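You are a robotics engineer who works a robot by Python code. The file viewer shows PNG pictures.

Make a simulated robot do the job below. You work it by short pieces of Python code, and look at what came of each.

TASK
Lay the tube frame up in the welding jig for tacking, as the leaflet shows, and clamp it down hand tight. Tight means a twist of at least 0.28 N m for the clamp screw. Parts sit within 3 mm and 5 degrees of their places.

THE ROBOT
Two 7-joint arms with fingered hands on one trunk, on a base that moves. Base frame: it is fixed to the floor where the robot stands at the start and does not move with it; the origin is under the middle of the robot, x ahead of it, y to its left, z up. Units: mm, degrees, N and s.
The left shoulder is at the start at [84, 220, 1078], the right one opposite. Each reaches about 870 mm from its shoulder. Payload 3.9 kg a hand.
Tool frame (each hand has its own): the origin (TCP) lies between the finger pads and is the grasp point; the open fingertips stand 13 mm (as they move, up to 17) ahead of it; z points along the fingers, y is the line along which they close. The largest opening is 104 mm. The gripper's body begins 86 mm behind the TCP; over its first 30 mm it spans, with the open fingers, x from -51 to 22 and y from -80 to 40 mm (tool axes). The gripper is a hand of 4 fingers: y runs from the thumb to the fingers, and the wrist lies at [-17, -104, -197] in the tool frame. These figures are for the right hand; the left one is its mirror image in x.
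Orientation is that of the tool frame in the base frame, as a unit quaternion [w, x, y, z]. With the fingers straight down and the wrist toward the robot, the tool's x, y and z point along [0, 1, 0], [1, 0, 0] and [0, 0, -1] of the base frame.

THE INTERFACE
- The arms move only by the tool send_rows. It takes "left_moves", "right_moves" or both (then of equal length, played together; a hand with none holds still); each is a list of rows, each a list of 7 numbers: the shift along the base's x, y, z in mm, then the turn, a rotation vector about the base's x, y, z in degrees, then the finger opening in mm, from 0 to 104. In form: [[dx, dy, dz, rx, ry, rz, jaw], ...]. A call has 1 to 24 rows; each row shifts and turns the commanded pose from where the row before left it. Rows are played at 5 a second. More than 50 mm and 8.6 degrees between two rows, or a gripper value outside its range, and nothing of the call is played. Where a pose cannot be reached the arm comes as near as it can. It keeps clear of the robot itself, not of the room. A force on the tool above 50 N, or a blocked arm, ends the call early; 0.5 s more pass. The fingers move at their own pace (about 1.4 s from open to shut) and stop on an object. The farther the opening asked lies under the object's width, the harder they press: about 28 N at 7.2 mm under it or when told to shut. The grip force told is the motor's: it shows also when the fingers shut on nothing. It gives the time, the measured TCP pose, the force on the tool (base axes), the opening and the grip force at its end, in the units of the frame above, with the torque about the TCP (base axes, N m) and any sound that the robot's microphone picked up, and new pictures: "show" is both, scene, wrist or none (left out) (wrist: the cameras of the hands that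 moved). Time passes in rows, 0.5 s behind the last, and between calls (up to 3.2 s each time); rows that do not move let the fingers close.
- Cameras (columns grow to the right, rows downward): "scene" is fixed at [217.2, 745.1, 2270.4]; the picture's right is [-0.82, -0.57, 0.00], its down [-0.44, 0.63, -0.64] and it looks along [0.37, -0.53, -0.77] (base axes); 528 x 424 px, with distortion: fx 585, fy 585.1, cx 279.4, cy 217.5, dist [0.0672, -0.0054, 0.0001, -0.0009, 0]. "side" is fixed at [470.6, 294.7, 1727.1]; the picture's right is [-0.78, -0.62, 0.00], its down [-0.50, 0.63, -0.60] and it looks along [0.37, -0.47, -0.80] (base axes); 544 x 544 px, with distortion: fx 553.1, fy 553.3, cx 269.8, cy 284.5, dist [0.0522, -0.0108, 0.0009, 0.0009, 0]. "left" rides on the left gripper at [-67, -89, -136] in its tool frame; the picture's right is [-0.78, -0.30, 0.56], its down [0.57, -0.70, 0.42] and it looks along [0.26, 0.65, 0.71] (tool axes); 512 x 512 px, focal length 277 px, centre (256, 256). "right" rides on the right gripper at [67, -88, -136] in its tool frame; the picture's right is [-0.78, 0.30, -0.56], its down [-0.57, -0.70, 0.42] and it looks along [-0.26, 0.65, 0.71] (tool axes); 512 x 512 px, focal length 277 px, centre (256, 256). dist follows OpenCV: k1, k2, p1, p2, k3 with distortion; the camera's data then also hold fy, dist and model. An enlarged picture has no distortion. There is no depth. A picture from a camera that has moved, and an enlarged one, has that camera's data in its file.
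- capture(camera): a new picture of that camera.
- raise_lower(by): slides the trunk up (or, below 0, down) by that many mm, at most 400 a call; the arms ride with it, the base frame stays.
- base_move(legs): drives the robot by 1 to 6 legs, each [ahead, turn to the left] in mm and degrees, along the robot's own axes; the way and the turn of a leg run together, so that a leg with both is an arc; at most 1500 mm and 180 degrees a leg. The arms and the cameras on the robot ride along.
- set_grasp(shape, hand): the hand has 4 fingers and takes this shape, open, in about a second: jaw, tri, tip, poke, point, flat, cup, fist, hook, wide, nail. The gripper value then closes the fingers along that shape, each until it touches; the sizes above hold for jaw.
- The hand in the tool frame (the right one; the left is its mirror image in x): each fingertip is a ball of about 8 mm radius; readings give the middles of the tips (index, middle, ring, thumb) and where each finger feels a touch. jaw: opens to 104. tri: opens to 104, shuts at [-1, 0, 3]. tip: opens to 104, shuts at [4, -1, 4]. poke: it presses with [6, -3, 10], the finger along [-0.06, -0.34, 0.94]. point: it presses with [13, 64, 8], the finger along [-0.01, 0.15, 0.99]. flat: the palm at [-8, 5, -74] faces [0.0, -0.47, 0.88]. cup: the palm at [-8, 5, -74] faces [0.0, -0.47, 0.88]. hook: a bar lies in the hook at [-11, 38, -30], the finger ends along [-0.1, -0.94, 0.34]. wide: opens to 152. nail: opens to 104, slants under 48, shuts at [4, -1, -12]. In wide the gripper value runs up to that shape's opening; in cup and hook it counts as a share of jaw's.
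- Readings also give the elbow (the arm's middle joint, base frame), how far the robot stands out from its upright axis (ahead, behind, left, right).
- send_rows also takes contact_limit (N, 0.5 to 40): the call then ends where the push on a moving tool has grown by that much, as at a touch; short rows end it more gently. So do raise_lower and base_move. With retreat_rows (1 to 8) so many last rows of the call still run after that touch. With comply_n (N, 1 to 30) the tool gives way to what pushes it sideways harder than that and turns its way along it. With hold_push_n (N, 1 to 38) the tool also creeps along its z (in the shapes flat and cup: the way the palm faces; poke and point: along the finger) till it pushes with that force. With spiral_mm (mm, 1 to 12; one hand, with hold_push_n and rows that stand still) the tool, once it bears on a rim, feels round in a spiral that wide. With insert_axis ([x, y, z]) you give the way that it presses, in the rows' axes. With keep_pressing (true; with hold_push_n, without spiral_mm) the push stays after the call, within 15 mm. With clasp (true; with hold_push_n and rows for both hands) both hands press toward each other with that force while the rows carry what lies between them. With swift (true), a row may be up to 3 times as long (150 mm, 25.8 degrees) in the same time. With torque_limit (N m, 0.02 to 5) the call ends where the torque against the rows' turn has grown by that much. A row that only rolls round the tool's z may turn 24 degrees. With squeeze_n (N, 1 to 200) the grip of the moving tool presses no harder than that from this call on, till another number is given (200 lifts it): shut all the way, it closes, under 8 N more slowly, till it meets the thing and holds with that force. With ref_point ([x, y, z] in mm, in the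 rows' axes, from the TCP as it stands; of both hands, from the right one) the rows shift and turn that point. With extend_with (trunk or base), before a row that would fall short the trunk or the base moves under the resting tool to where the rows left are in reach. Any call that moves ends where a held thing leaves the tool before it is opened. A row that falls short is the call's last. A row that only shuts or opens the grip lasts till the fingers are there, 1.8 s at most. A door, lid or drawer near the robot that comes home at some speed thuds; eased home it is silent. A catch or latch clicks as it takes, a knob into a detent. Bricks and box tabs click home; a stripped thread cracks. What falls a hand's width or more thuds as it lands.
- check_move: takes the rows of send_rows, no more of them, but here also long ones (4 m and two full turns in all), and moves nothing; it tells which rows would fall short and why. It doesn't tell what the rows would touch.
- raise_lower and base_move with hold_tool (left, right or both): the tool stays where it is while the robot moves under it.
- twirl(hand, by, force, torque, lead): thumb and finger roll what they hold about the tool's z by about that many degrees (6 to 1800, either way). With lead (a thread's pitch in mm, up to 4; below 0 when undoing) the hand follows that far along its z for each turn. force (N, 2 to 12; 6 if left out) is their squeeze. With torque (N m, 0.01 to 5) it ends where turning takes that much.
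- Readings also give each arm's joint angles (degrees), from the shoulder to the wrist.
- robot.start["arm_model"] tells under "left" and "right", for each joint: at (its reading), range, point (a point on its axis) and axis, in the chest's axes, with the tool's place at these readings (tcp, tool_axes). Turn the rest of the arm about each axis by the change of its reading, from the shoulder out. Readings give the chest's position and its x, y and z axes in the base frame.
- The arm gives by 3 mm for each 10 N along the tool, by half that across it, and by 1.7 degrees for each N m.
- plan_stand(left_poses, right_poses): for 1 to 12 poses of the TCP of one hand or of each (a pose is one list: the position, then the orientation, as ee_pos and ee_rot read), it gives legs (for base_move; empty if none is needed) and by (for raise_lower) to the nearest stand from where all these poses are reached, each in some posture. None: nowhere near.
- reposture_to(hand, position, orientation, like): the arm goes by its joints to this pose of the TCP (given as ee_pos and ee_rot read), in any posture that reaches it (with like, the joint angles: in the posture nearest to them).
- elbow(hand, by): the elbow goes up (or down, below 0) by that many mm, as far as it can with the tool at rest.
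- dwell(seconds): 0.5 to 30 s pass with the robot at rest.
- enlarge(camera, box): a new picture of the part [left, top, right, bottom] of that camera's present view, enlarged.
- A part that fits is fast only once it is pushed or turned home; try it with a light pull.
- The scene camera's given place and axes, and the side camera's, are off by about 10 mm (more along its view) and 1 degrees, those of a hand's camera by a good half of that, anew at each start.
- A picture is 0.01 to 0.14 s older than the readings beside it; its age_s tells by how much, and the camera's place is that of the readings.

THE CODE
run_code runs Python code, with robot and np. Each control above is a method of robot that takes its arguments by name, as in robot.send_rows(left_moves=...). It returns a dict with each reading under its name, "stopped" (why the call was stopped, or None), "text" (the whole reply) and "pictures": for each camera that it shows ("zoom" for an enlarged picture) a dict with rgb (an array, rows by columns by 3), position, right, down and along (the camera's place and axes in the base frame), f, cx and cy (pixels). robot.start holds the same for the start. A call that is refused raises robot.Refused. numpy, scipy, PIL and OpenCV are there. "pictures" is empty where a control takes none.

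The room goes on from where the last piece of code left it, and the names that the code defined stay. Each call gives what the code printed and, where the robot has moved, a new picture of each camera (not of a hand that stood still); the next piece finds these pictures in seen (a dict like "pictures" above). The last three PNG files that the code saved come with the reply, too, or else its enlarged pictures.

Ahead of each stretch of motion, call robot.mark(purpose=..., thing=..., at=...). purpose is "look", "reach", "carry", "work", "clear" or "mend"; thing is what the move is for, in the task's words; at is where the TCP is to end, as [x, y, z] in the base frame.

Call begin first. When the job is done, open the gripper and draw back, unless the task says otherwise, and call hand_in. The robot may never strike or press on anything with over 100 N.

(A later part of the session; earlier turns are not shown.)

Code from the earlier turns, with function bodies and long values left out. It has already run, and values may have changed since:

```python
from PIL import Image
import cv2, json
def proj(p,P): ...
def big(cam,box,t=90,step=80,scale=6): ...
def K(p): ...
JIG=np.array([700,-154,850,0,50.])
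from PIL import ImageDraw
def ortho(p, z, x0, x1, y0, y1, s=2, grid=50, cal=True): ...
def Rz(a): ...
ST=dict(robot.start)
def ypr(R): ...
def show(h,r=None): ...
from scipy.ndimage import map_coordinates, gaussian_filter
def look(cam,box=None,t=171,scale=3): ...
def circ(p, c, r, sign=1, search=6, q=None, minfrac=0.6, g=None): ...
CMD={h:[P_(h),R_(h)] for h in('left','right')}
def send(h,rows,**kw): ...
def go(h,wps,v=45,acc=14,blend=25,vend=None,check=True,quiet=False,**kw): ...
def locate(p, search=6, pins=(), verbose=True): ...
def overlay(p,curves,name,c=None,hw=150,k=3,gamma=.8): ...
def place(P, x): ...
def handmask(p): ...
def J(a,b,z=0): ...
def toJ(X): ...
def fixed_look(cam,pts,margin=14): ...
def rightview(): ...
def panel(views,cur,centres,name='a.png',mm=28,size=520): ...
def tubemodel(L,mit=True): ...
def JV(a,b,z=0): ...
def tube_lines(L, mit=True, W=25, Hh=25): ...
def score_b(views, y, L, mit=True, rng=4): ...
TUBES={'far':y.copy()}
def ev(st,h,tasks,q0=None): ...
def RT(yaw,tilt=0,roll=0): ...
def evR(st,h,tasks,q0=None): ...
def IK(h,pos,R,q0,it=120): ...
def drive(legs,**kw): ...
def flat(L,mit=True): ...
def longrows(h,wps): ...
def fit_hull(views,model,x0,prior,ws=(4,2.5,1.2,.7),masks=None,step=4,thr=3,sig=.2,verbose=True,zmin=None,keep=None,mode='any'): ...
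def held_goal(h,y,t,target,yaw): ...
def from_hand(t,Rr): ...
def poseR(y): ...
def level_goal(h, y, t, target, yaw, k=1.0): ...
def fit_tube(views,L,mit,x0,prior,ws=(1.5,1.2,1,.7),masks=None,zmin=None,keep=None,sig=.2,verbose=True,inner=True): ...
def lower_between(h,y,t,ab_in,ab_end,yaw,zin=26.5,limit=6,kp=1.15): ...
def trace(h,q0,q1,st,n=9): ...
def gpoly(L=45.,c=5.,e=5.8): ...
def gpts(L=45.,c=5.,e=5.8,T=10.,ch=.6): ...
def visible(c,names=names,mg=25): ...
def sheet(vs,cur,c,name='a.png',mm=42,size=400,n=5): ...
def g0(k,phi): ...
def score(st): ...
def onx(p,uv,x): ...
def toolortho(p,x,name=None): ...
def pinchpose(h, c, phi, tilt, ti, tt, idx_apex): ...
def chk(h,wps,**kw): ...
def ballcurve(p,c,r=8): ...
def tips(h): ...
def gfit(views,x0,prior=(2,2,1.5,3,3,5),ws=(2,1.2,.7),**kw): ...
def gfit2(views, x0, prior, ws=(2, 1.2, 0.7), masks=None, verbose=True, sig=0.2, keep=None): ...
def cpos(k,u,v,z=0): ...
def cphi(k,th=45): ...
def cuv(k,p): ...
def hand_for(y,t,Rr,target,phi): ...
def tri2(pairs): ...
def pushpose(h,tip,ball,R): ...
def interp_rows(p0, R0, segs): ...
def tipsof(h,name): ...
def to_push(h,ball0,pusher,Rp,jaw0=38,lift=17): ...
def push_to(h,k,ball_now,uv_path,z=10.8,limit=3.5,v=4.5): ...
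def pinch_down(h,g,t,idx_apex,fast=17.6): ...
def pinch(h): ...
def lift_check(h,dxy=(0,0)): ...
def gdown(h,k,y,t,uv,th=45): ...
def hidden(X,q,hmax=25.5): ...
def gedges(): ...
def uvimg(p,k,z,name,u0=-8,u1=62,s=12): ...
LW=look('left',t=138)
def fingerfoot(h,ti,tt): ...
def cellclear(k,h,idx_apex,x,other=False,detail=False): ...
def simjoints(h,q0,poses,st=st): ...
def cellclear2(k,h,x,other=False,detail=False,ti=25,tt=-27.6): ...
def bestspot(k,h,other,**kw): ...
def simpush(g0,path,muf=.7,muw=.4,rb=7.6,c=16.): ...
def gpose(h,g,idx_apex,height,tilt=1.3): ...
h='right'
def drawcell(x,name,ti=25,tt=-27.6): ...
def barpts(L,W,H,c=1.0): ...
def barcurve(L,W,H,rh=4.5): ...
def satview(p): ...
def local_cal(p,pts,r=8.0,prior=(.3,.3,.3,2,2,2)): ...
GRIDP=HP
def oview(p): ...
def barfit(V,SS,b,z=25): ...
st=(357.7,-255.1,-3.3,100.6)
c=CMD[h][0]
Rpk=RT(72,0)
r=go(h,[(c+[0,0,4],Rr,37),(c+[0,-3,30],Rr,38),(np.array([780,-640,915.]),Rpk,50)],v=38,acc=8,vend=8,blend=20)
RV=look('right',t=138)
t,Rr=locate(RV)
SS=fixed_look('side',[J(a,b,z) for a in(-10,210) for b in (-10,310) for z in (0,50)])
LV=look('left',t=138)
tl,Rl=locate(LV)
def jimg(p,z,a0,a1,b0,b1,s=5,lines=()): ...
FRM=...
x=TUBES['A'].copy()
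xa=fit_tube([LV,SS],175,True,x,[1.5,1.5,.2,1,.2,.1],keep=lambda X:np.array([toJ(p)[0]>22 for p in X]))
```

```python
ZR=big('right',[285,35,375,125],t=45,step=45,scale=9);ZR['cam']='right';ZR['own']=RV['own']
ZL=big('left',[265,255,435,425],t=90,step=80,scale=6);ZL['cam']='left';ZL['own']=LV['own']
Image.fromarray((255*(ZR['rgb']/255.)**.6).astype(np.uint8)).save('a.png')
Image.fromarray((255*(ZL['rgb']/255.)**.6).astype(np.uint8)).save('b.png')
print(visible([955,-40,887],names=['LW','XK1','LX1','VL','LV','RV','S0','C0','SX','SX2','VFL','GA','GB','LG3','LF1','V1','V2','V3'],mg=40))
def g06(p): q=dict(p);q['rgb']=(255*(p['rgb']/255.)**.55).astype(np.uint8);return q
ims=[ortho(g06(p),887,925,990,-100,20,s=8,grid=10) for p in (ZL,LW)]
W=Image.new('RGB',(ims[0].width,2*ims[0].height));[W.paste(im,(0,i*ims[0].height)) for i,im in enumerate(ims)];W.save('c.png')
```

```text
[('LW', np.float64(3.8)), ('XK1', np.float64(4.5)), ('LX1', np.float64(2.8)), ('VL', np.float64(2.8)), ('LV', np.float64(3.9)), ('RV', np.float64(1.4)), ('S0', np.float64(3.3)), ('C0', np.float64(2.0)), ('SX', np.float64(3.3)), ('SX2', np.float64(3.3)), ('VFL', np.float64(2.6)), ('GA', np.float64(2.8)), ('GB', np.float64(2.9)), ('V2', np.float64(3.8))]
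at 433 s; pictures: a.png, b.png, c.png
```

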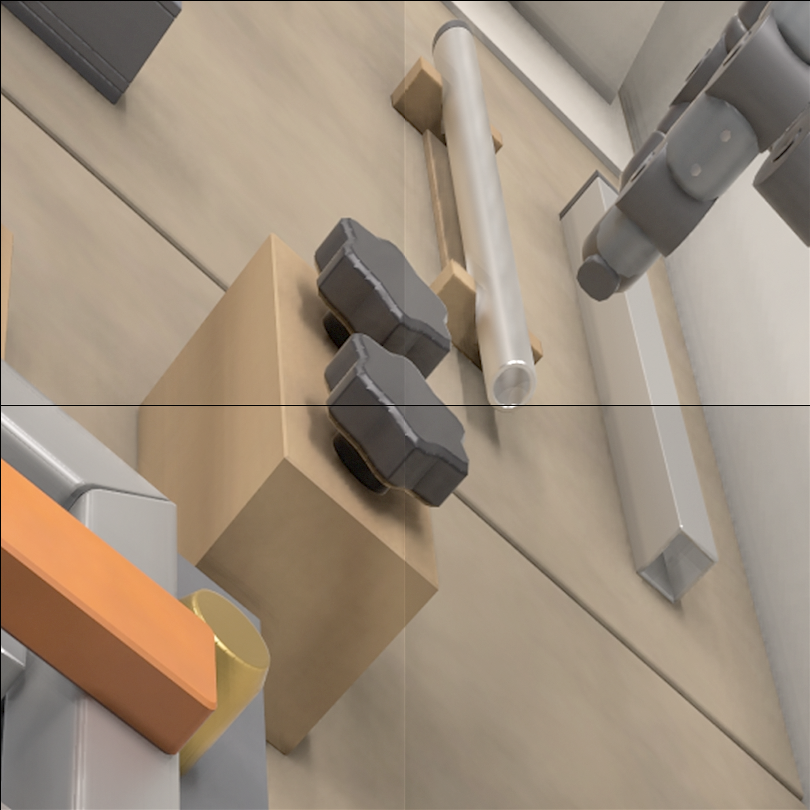

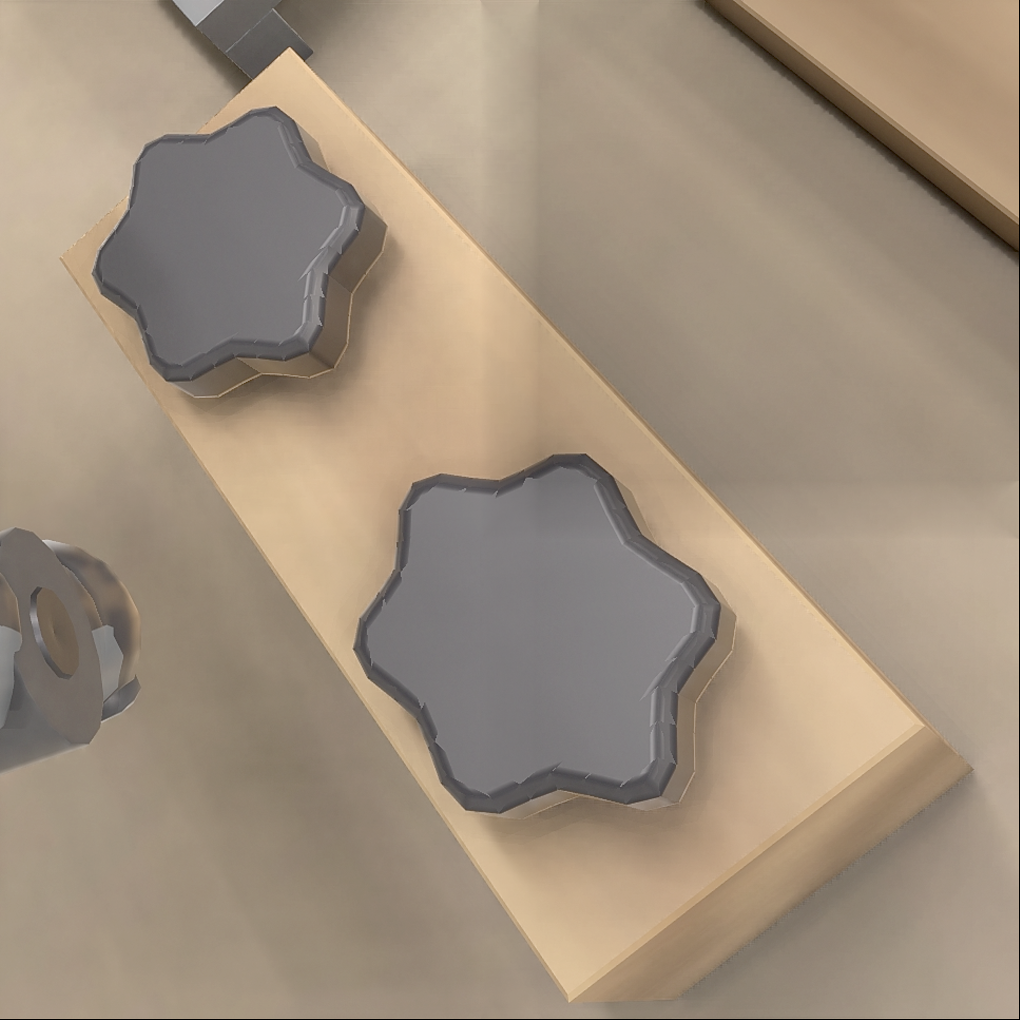

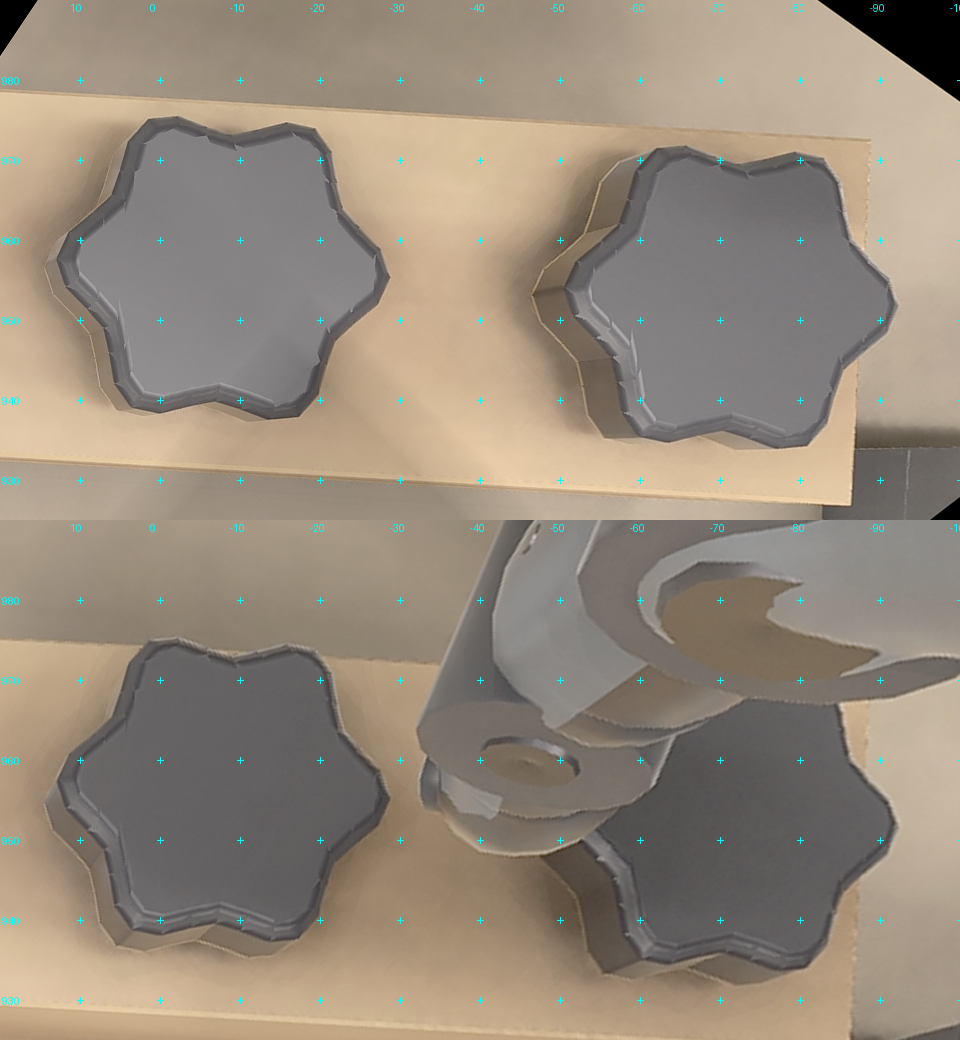

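```python
def kring(z,dr=0,n=72,Rl=20.7,Rv=16.4):
    a=np.linspace(0,2*np.pi,n,endpoint=False);r=(Rl+Rv)/2+dr-(Rl-Rv)/2*np.cos(6*a)   # valley along local x
    return np.c_[r*np.cos(a),r*np.sin(a),np.full(n,z)]
def kpts(T=13,Rl=20.7): return np.r_[kring(0,-1.6,Rl=Rl),kring(-1.5,Rl=Rl),kring(-T,Rl=Rl)]
def hub(z0,z1,r): 
    a=np.linspace(0,6.283,30);return np.r_[np.c_[r*np.cos(a),r*np.sin(a),np.full(30,z0)],np.c_[r*np.cos(a),r*np.sin(a),np.full(30,z1)]]
near_lobe=lambda c:(lambda X:np.hypot(X[:,0]-c[0],X[:,1]-c[1])>18.6)
k1=fit_hull([g06(ZL),g06(LW),g06(ZR)],lambda x:place(kpts(x[4],x[5]),x[:4]),[956.6,-7.85,888.5,-3.3,13,20.7],[1,1,2,2,3,.5],ws=(1.5,1,.6),step=2,keep=near_lobe([956.6,-7.85]))
k2=fit_hull([g06(ZL),g06(ZR)],lambda x:place(kpts(x[4],x[5]),x[:4]),[953,-71.4,888.5,-3.3,13,20.7],[1,1,2,2,3,.5],ws=(1.5,1,.6),step=2,keep=near_lobe([953,-71.4]))
cur=[place(kpts(k[4],k[5]),k[:4]) for k in (k1,k2)]+[place(hub(868.5-k[2],-k[4],9),k[:4]) for k in (k1,k2)]
overlay(ZR,cur,'a.png',c=[955,-40,880],hw=190,k=2.6,gamma=.55);overlay(ZL,cur,'b.png',c=[955,-40,880],hw=420,k=1.2,gamma=.55)
```

```text
fit [956.92  -8.49 886.58  -3.4   10.64  20.72] sd [0.05 0.06 0.25 0.28 0.27 0.05] inl [(295, 345), (155, 173), (85, 110)]
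fit [953.14 -72.64 886.34  -3.28  10.07  20.8 ] sd [0.05 0.08 0.21 0.41 0.24 0.06] inl [(238, 271), (108, 131)]
at 433 s; pictures: a.png, b.png
```

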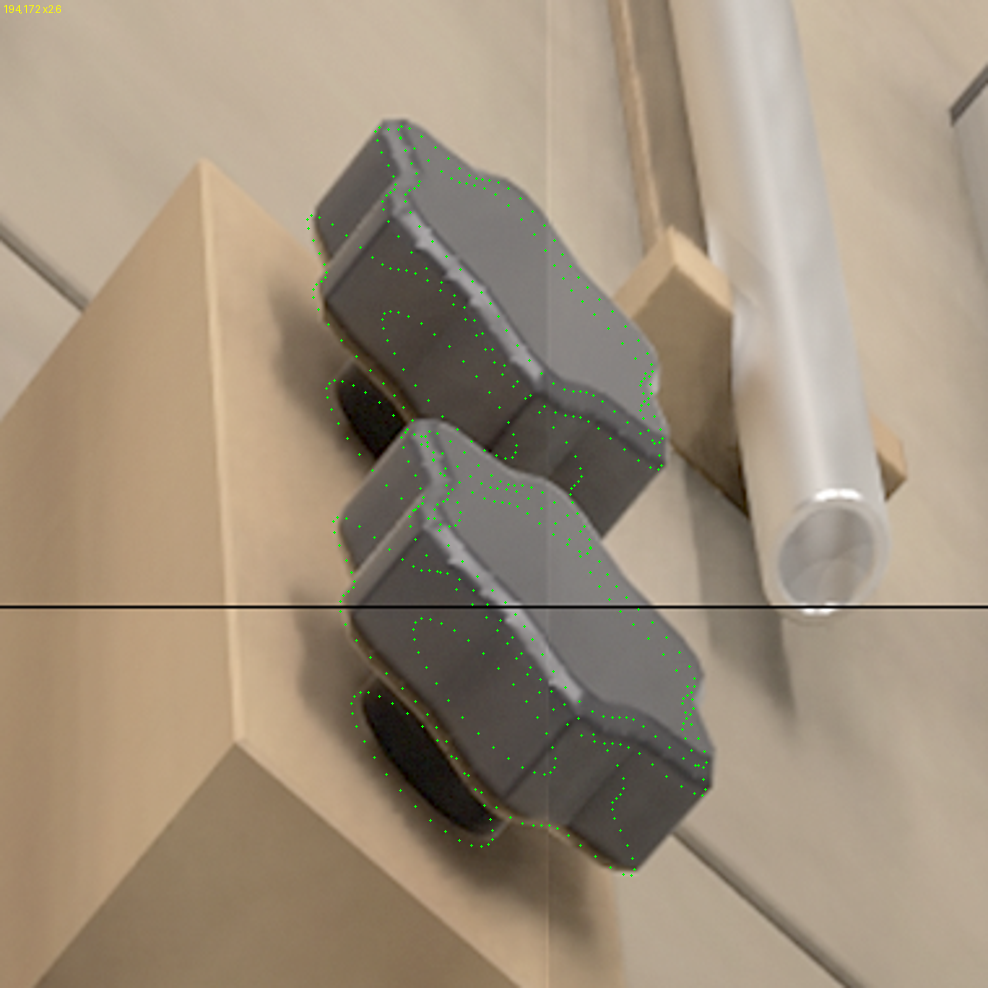

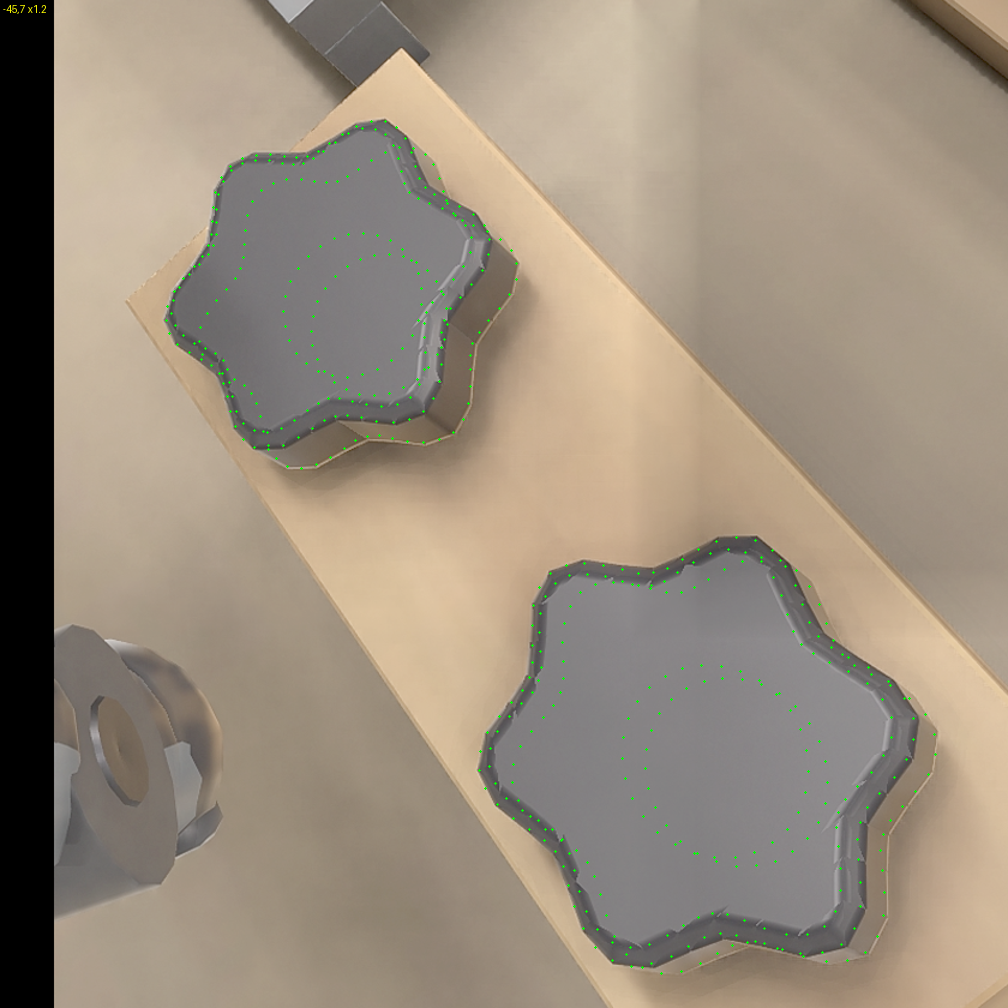

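```python
h='left';CMD[h]=[tl.copy(),Rl.copy()]
KT=886.5
def kpose(k,phi,tilt=0):
    xy,R=pinchpose('left',k,phi,tilt,np.array([-8.9,23,4.3]),np.array([.1,-25.0,2.8]),True);return np.r_[xy,k[2]-2.3],R
k2=np.array([953.14,-72.6,KT]);k1=np.array([956.9,-8.5,KT])
e,Rg=kpose(k2,-123.3);print(e,ypr(Rg))
for nm,pos,R in (('grip',e,Rg),('up',e+[0,0,80],Rg),('F3 hover',J(100,250,37+70),Rg),('F3',J(100,250,53),Rg),('F3 -53',J(100,250,53),RT(-53)),('F3 -140',J(100,250,53),RT(-140)),('F3 0',J(100,250,53),RT(0)),('C3',J(100,100,53),Rg),('C3 -53',J(100,100,53),RT(-53))): pass
simjoints(h,ST['left_joint angles'],[('grip',e,Rg),('up',e+[0,0,80],Rg),('F3 hover',J(100,250,107),Rg),('F3',J(100,250,53),Rg),('F3 -53',J(100,250,53),RT(-53)),('F3 0',J(100,250,53),RT(0)),('F3 -140',J(100,250,53),RT(-140)),('C3 hover',J(100,100,107),Rg),('C3',J(100,100,53),Rg),('C3 -53',J(100,100,53),RT(-53)),('C3 0',J(100,100,53),RT(0))],st=st)
robot.mark(purpose='reach',thing='first clamp screw',at=[float(v) for v in e])
ST.pop('left_touch',None)
r=go(h,[(e+[0,0,30],Rg,45),(e,Rg,45)],v=13,acc=4,vend=2.5,blend=14)
V=look('left',t=138);t,Rr=locate(V);print('off',Rr.T@(e-t))
tp=tips(h);panel([V],[place(kpts(11),np.r_[k2,-3.3])]+[ballcurve(V,t+Rr@tp[i]) for i in (0,3)],[k2],mm=50,size=900)
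```

```text
[956.8141603  -75.21926441 884.2       ] [-112.68034472    0.            0.        ]
grip [ 82  59 -90  74 139 -72 -92] err 0.0 min|J6| 72 margin 23 elbow [ 702.  118. 1207.]
up [ 88  64 -89  77 141 -77 -87] err 0.0 min|J6| 72 margin 23 elbow [ 690.  127. 1242.]
F3 hover [105  38 -95 105 131 -39 -42] err 0.0 min|J6| 39 margin 23 elbow [ 734.   -8. 1286.]
F3 [101  35 -99 104 128 -34 -44] err 0.0 min|J6| 34 margin 33 elbow [ 742.  -19. 1261.]
F3 -53 [ 156   -3 -133  116  164   18   20] err 0.0 min|J6| 0 margin 0 elbow [ 564. -240. 1395.]
F3 0 [ 170  -14 -133  118   87  -11  156] err 0.0 min|J6| 1 margin 0 elbow [ 493. -281. 1378.]
F3 -140 [  96   26 -106   75  -29   59   82] err 0.0 min|J6| 0 margin 1 elbow [ 750.  -53. 1218.]
C3 hover [ 100   63 -111  106  -33   46   98] err 0.0 min|J6| 46 margin 36 elbow [ 689.  113. 1279.]
C3 [  95   59 -113  104  -34   41   94] err 0.0 min|J6| 41 margin 34 elbow [ 702.  106. 1252.]
C3 -53 [ 125   53 -146  129   -9  -14  128] err 5.8 min|J6| 0 margin 0 elbow [ 678.   53. 1362.]
C3 0 [ 136   32 -141  139   43  -46  153] err 0.0 min|J6| 17 margin 0 elbow [ 668.  -62. 1401.]
t=435.1 left pos [956.  -75.1 884.3] ypr [-112.6     0.18   -0.27] F [0.2, 0.9, 0.1] T [0.03, 0.0, 0.0] gap 44.9 grip 0.2 stop None
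    left_fingertips: [[-9.1, 29.3, 4.2], [10.9, -3.8, -45.9], [30.4, -7.1, -54.6], [-0.3, -31.0, 2.7]]
    left_joint angles: [81.1, 58.9, -89.6, 73.5, 138.8, -71.8, -92.1]
    left joints allow a turn about the tool's z of: [110.0, -60.0]
located: n 11 rms px 0.1 own [-0.07 -0.05 -0.03 -0.85  1.95 -0.93] sd [0.2  0.19 0.14] tcp [956.76 -75.39 884.14] ypr [-112.59    0.08   -0.2 ] tcp-cmd [-0.05 -0.17 -0.06]
off [-0.01823063 -0.17515867 -0.05929626]
at 435 s; pictures: scene, left, side, a.png
```

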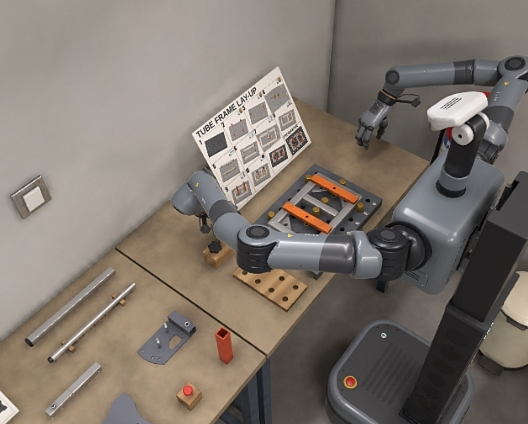

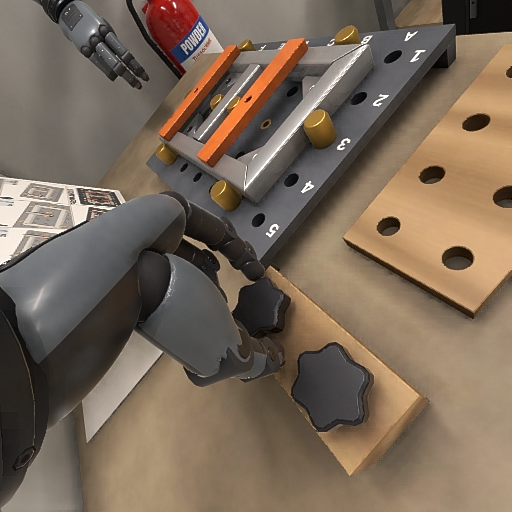

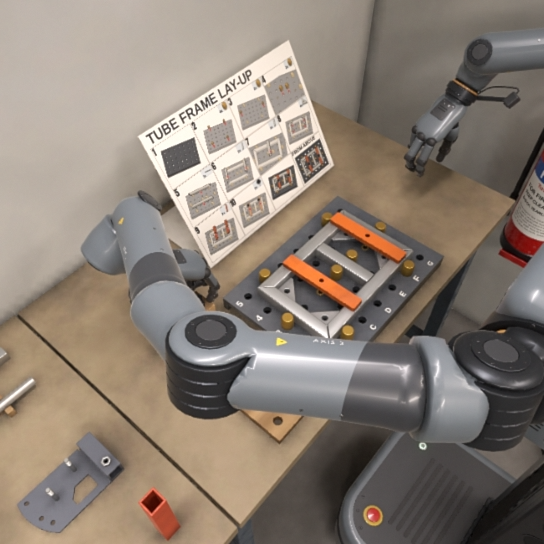

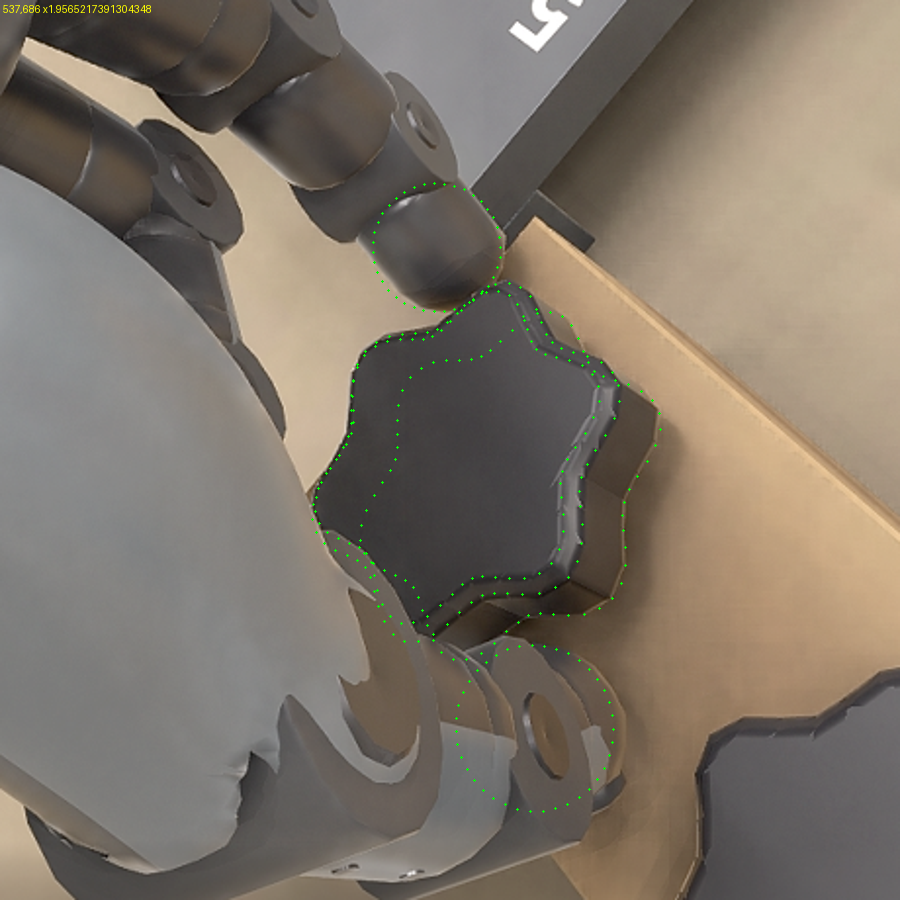

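```python
ST.pop('left_touch',None)
r=send(h,[[0,0,0,0,0,0,0]],squeeze_n=10);show(h,r)
V0=look('left',t=138);t0,Rr0=locate(V0)
kk=fit_hull([g06(V0)],lambda x:place(kpts(11),x[:4]),np.r_[k2,-3.3],[1,1,.2,4],ws=(1.5,1,.6),step=2,keep=near_lobe(k2))
tube_t=Rr0.T@(kk[:3]-t0);tube_R=Rr0.T@Rz(kk[3]);print(tube_t)
robot.mark(purpose='carry',thing='first clamp screw',at=[float(v) for v in J(100,250,62)])
CMD[h]=[t0.copy(),Rr0.copy()];ST.pop('left_touch',None)
r=go(h,[(t0+[0,0,24],)],v=5,acc=2,vend=5,contact_limit=5)
if not r['stopped']:
    r=go(h,[(t0+[0,0,62],)],v=10,acc=5)
V=look('left',t=138);t,Rr=locate(V)
ZR=big('right',[290,10,410,130],t=66,step=54,scale=8);ZR['cam']='right';ZR['own']=RV['own']
Image.fromarray((255*(ZR['rgb']/255.)**.6).astype(np.uint8)).save('a.png')
x0=from_hand(t,Rr)
overlay(V,[place(kpts(11),x0)],'b.png',c=x0[:3]-[0,0,20],hw=250,k=2,gamma=.6)
```

```text
t=436.4 left pos [956.1 -74.8 884.4] ypr [-112.49    0.18   -0.27] F [1.1, 0.1, 0.3] T [0.03, 0.04, 0.02] gap 35.2 grip 9.8 stop None
    left_mean force: [-0.1, 0.18, 0.04]
    left_fingertips: [[-8.4, 24.3, 4.1], [11.2, -3.7, -51.8], [29.5, -6.6, -60.3], [0.5, -25.3, 2.3]]
    left_touch: [[-8.0, 19.3, 3.7], -, -, [0.9, -19.0, 3.5]]
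    left_joint angles: [81.1, 58.9, -89.6, 73.5, 138.8, -71.8, -92.1]
    left joints allow a turn about the tool's z of: [110.0, -60.0]
located: n 11 rms px 0.1 own [-0.07 -0.05 -0.03 -0.86  1.94 -0.9 ] sd [0.2  0.19 0.14] tcp [956.86 -75.09 884.23] ypr [-112.56    0.09   -0.19] tcp-cmd [0.04 0.13 0.03]
fit [953.17 -74.21 886.54  -7.46] sd [0.12 0.24 0.2  0.98] inl [(39, 40)]
[-3.74960012  0.60136146 -2.29911448]
t=438.2 left pos [954.7 -73.9 910.3] ypr [-112.49    0.2    -0.16] F [0.1, 0.6, -1.0] T [0.0, 0.0, -0.01] gap 34.3 grip 10.0 stop None
    left_fingertips: [[-8.4, 24.3, 4.1], [11.1, -1.5, -56.5], [30.7, -4.9, -63.5], [0.5, -25.3, 2.3]]
    left_touch: [[-8.6, 19.3, 4.2], -, -, [1.9, -20.4, 3.5]]
    left_joint angles: [82.7, 61.0, -88.5, 75.4, 138.8, -73.5, -90.2]
    left joints allow a turn about the tool's z of: [110.0, -60.0]
t=439.7 left pos [955.8 -74.2 947.5] ypr [-112.49    0.18   -0.27] F [-0.1, -0.2, -0.8] T [0.01, 0.03, 0.05] gap 35.3 grip 10.2 stop None
    left_fingertips: [[-8.4, 24.3, 4.1], [11.1, -1.5, -56.5], [30.7, -4.6, -63.8], [1.0, -24.9, 2.9]]
    left_touch: [[-9.5, 18.6, 3.4], -, -, [0.0, -19.9, 2.5]]
    left_joint angles: [86.4, 63.0, -88.5, 76.8, 140.3, -76.0, -88.1]
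    left joints allow a turn about the tool's z of: [110.0, -60.0]
located: n 13 rms px 0.1 own [-0.11 -0.08 -0.05 -1.31  2.12 -1.37] sd [0.29 0.29 0.14] tcp [956.33 -74.92 946.14] ypr [-112.56    0.1    -0.18] tcp-cmd [-0.52  0.17 -0.09]
at 440 s; pictures: scene, left, side, a.png, b.png
```

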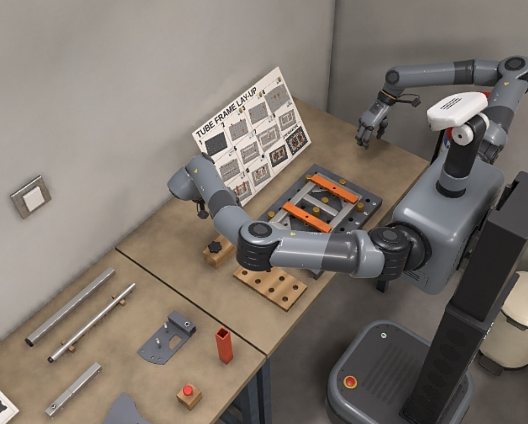

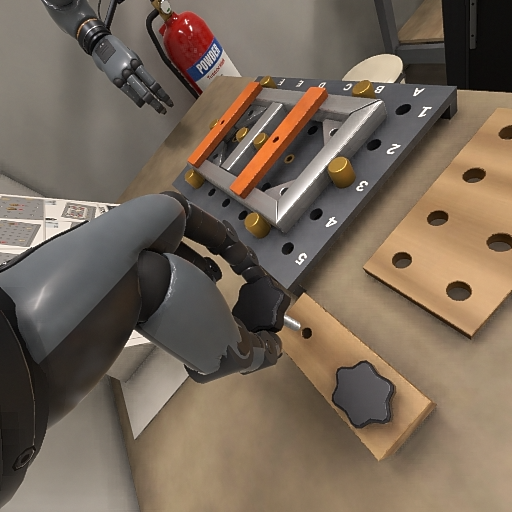

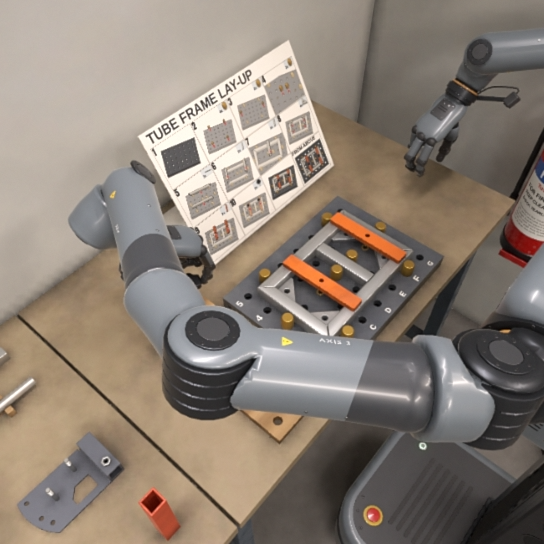

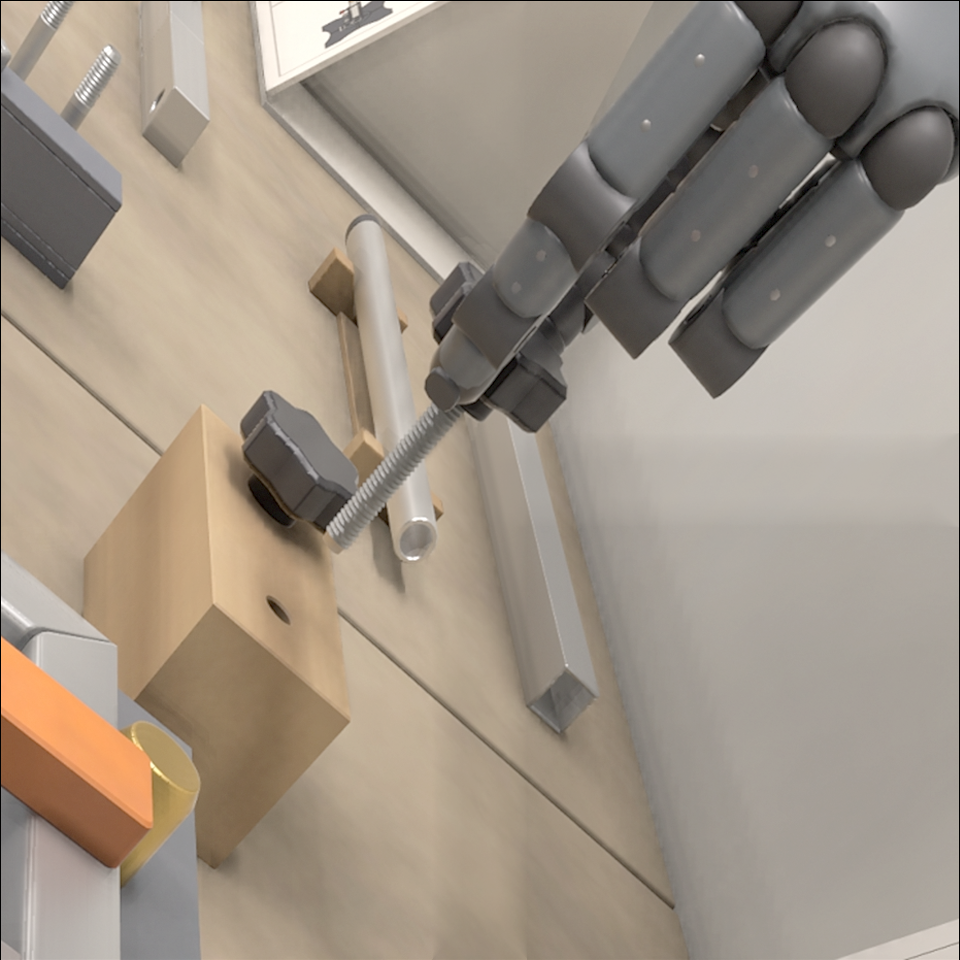

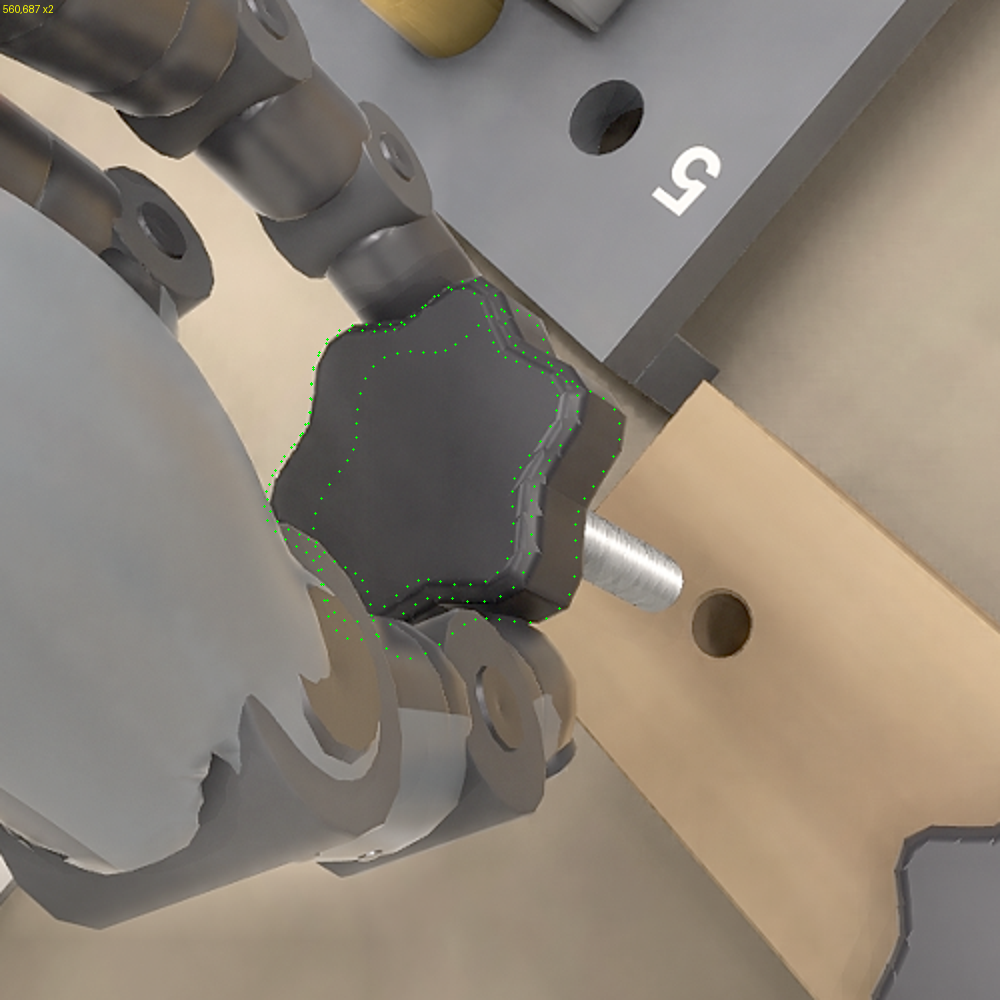

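```python
def shank(L,z0=-18,r=3.85):
    a=np.linspace(0,6.283,32,endpoint=False);C=np.c_[np.cos(a),np.sin(a)]
    return np.r_[np.c_[r*C,np.full(32,z0)],np.c_[r*C,np.full(32,-18-L+.8)],np.c_[(r-.8)*C,np.full(32,-18-L)]]
tipL=np.array([560+658/2,687+586/2]);tipR=np.array([337.,540.])
X,res=tri2([(V,tipL),(ZR,tipR)]);print(X,res,'len under knob top',x0[2]-X[2])
ZL=big('left',[225,270,315,360],t=90,step=80,scale=6);ZL['cam']='left';ZL['own']=V['own']
# pitch from the brightness along the shank
top=x0[:3]-[0,0,24];s=np.arange(0,36,.05);dv=(X-top)/np.linalg.norm(X-top)
cam=K(ZR)['position']-X;cam[2]=0;cam/=np.linalg.norm(cam)
I=cv2.remap(ZR['rgb'].mean(2).astype(np.float32),*[a[None].astype(np.float32) for a in proj(K(ZR),top+s[:,None]*dv+3.8*cam).T],cv2.INTER_CUBIC)[0]
I=I-gaussian_filter(I,30);fs=np.arange(.8,2.5,.005);P=[abs((I*np.exp(2j*np.pi*s/f)).sum()) for f in fs];print('pitch',fs[np.argmax(P)])
L=x0[2]-X[2]-18
overlay(ZR,[place(np.r_[kpts(11),shank(L)],x0)],'a.png',c=x0[:3]-[0,0,30],hw=200,k=2.5,gamma=.6)
overlay(ZL,[place(np.r_[kpts(11),shank(L)],x0)],'b.png',c=x0[:3]-[0,0,25],hw=270,k=1.8,gamma=.6)
```

```text
[952.63200988 -71.98019532 890.20044736] [array([-1.2,  0.6]), array([-1.2, -0.6])] len under knob top 58.24447889912096
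pitch 1.960000000000001
at 440 s; pictures: a.png, b.png
```

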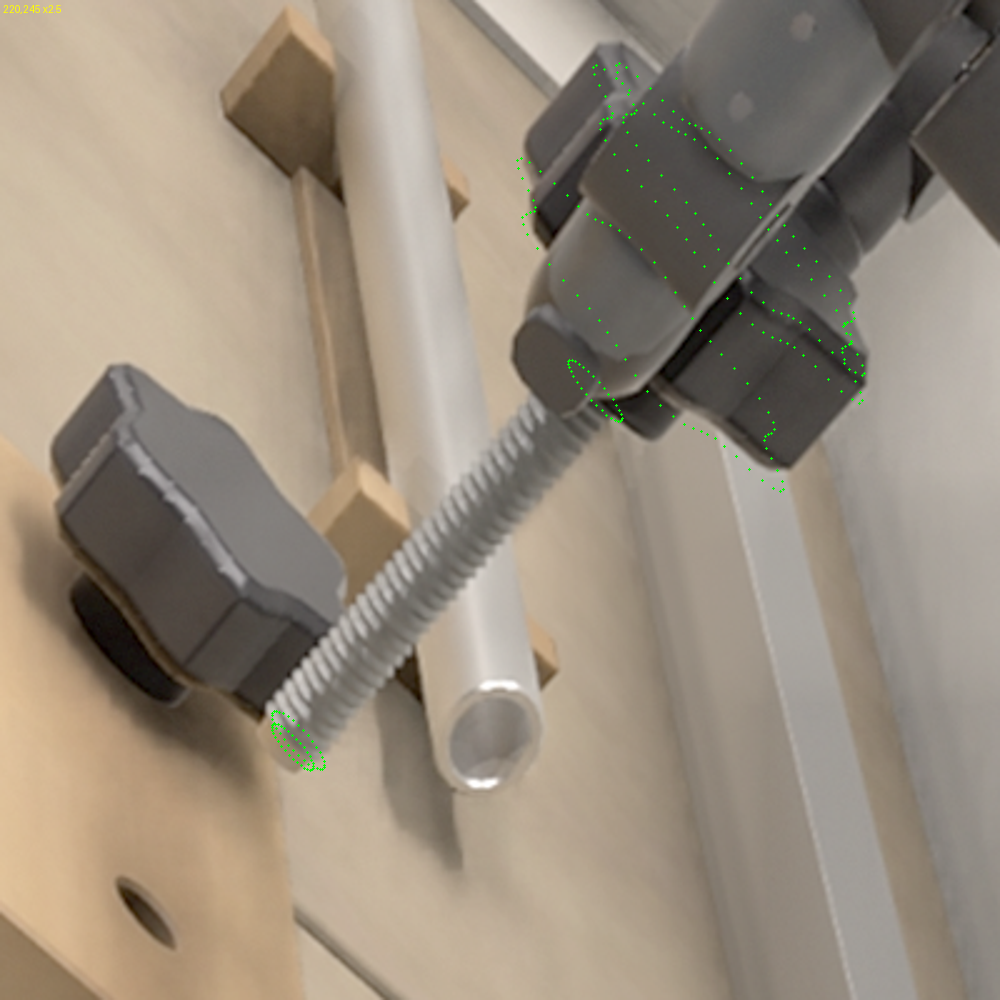

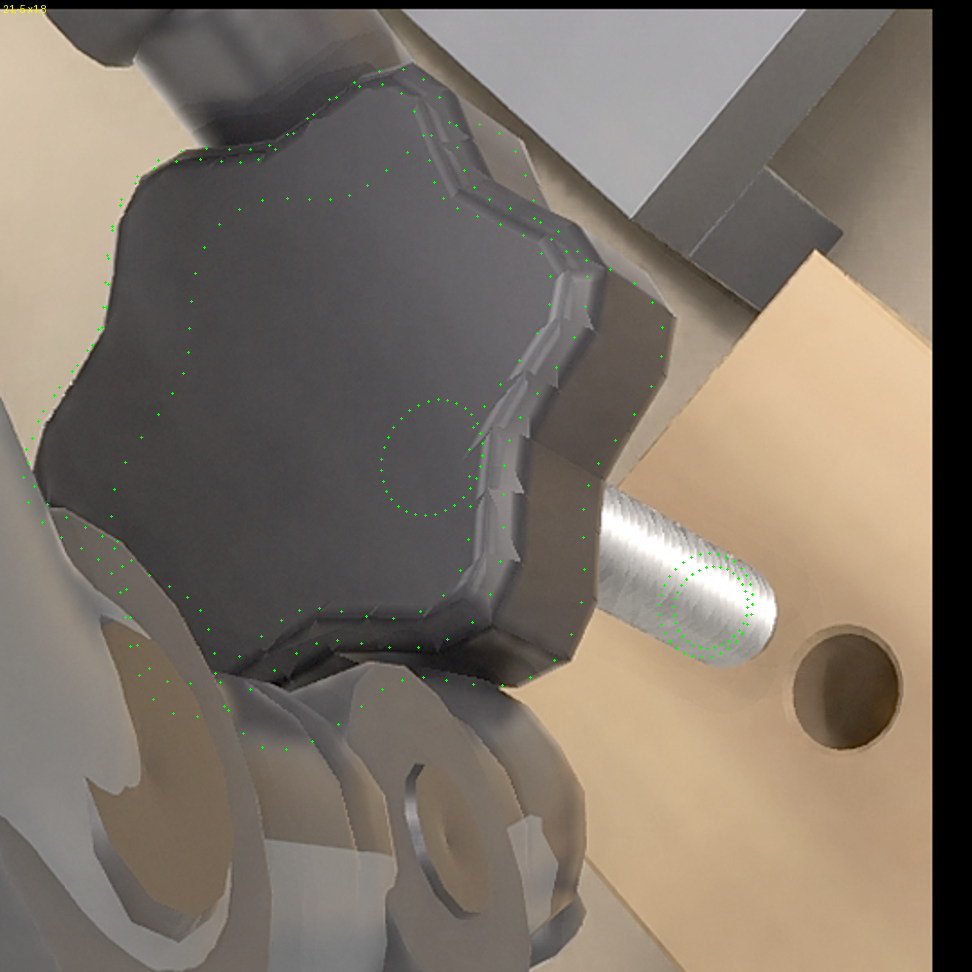

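```python
def screwfit(views,x0,Lp=(43.5,3),prior=(2,2,3,3,2,2)):
    # x: knob top centre, yaw, leans; shank seen low down only
    x=np.r_[x0,Lp[0]]
    for it in range(2):
        c=x[:3].copy()
        s=fit_hull(views,lambda p:place(shank(x[6],z0=-30),np.r_[p[:3],x[3:6]]),x[:3],[2,2,2],ws=(2,1.2,.6) if it==0 else (1,.6),step=2,keep=lambda X:X[:,2]<c[2]-42,verbose=False)
        tip=place(np.array([[0,0,-18-x[6]]]),np.r_[s,x[3:6]])[0]
        k=fit_hull([g06(v) for v in views],lambda p:place(kpts(11),np.r_[p[:4],x[4:6]]),x[:4],prior[:4],ws=(2.5,1.5,.6) if it==0 else (1,.6),step=2,keep=near_lobe(c),verbose=False)
        d=Rz(k[3]).T@(k[:3]-tip);ln=np.linalg.norm(d)
        x=np.r_[k,np.degrees(np.arcsin(d[0]/ln)),np.degrees(-np.arcsin(d[1]/ln)),ln-18]
    print('knob',x.round(2),'tip',tip.round(2),'lean dx,dy',(tip-x[:3]).round(2)[:2]);return x,tip
xs,tip=screwfit([ZL,ZR],x0+[0,1.5,2,0,0,0])
overlay(ZR,[place(np.r_[kpts(11),shank(xs[6])],xs[:6])],'a.png',c=x0[:3]-[0,0,30],hw=200,k=2.5,gamma=.6)
overlay(ZL,[place(np.r_[kpts(11),shank(xs[6])],xs[:6])],'b.png',c=x0[:3]-[0,0,25],hw=270,k=1.8,gamma=.6)
print(Rr.T@(xs[:3]-t),Rr.T@(tip-t))
```

```text
knob [952.04 -72.84 949.28  -6.61  -0.24   0.18  42.44] tip [952.31 -72.68 888.84] lean dx,dy [0.27 0.16]
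[-4.77014414 -0.27809164 -3.1253264 ] [-4.39218816 -0.42678725 57.31305129]
at 440 s; pictures: a.png, b.png
```

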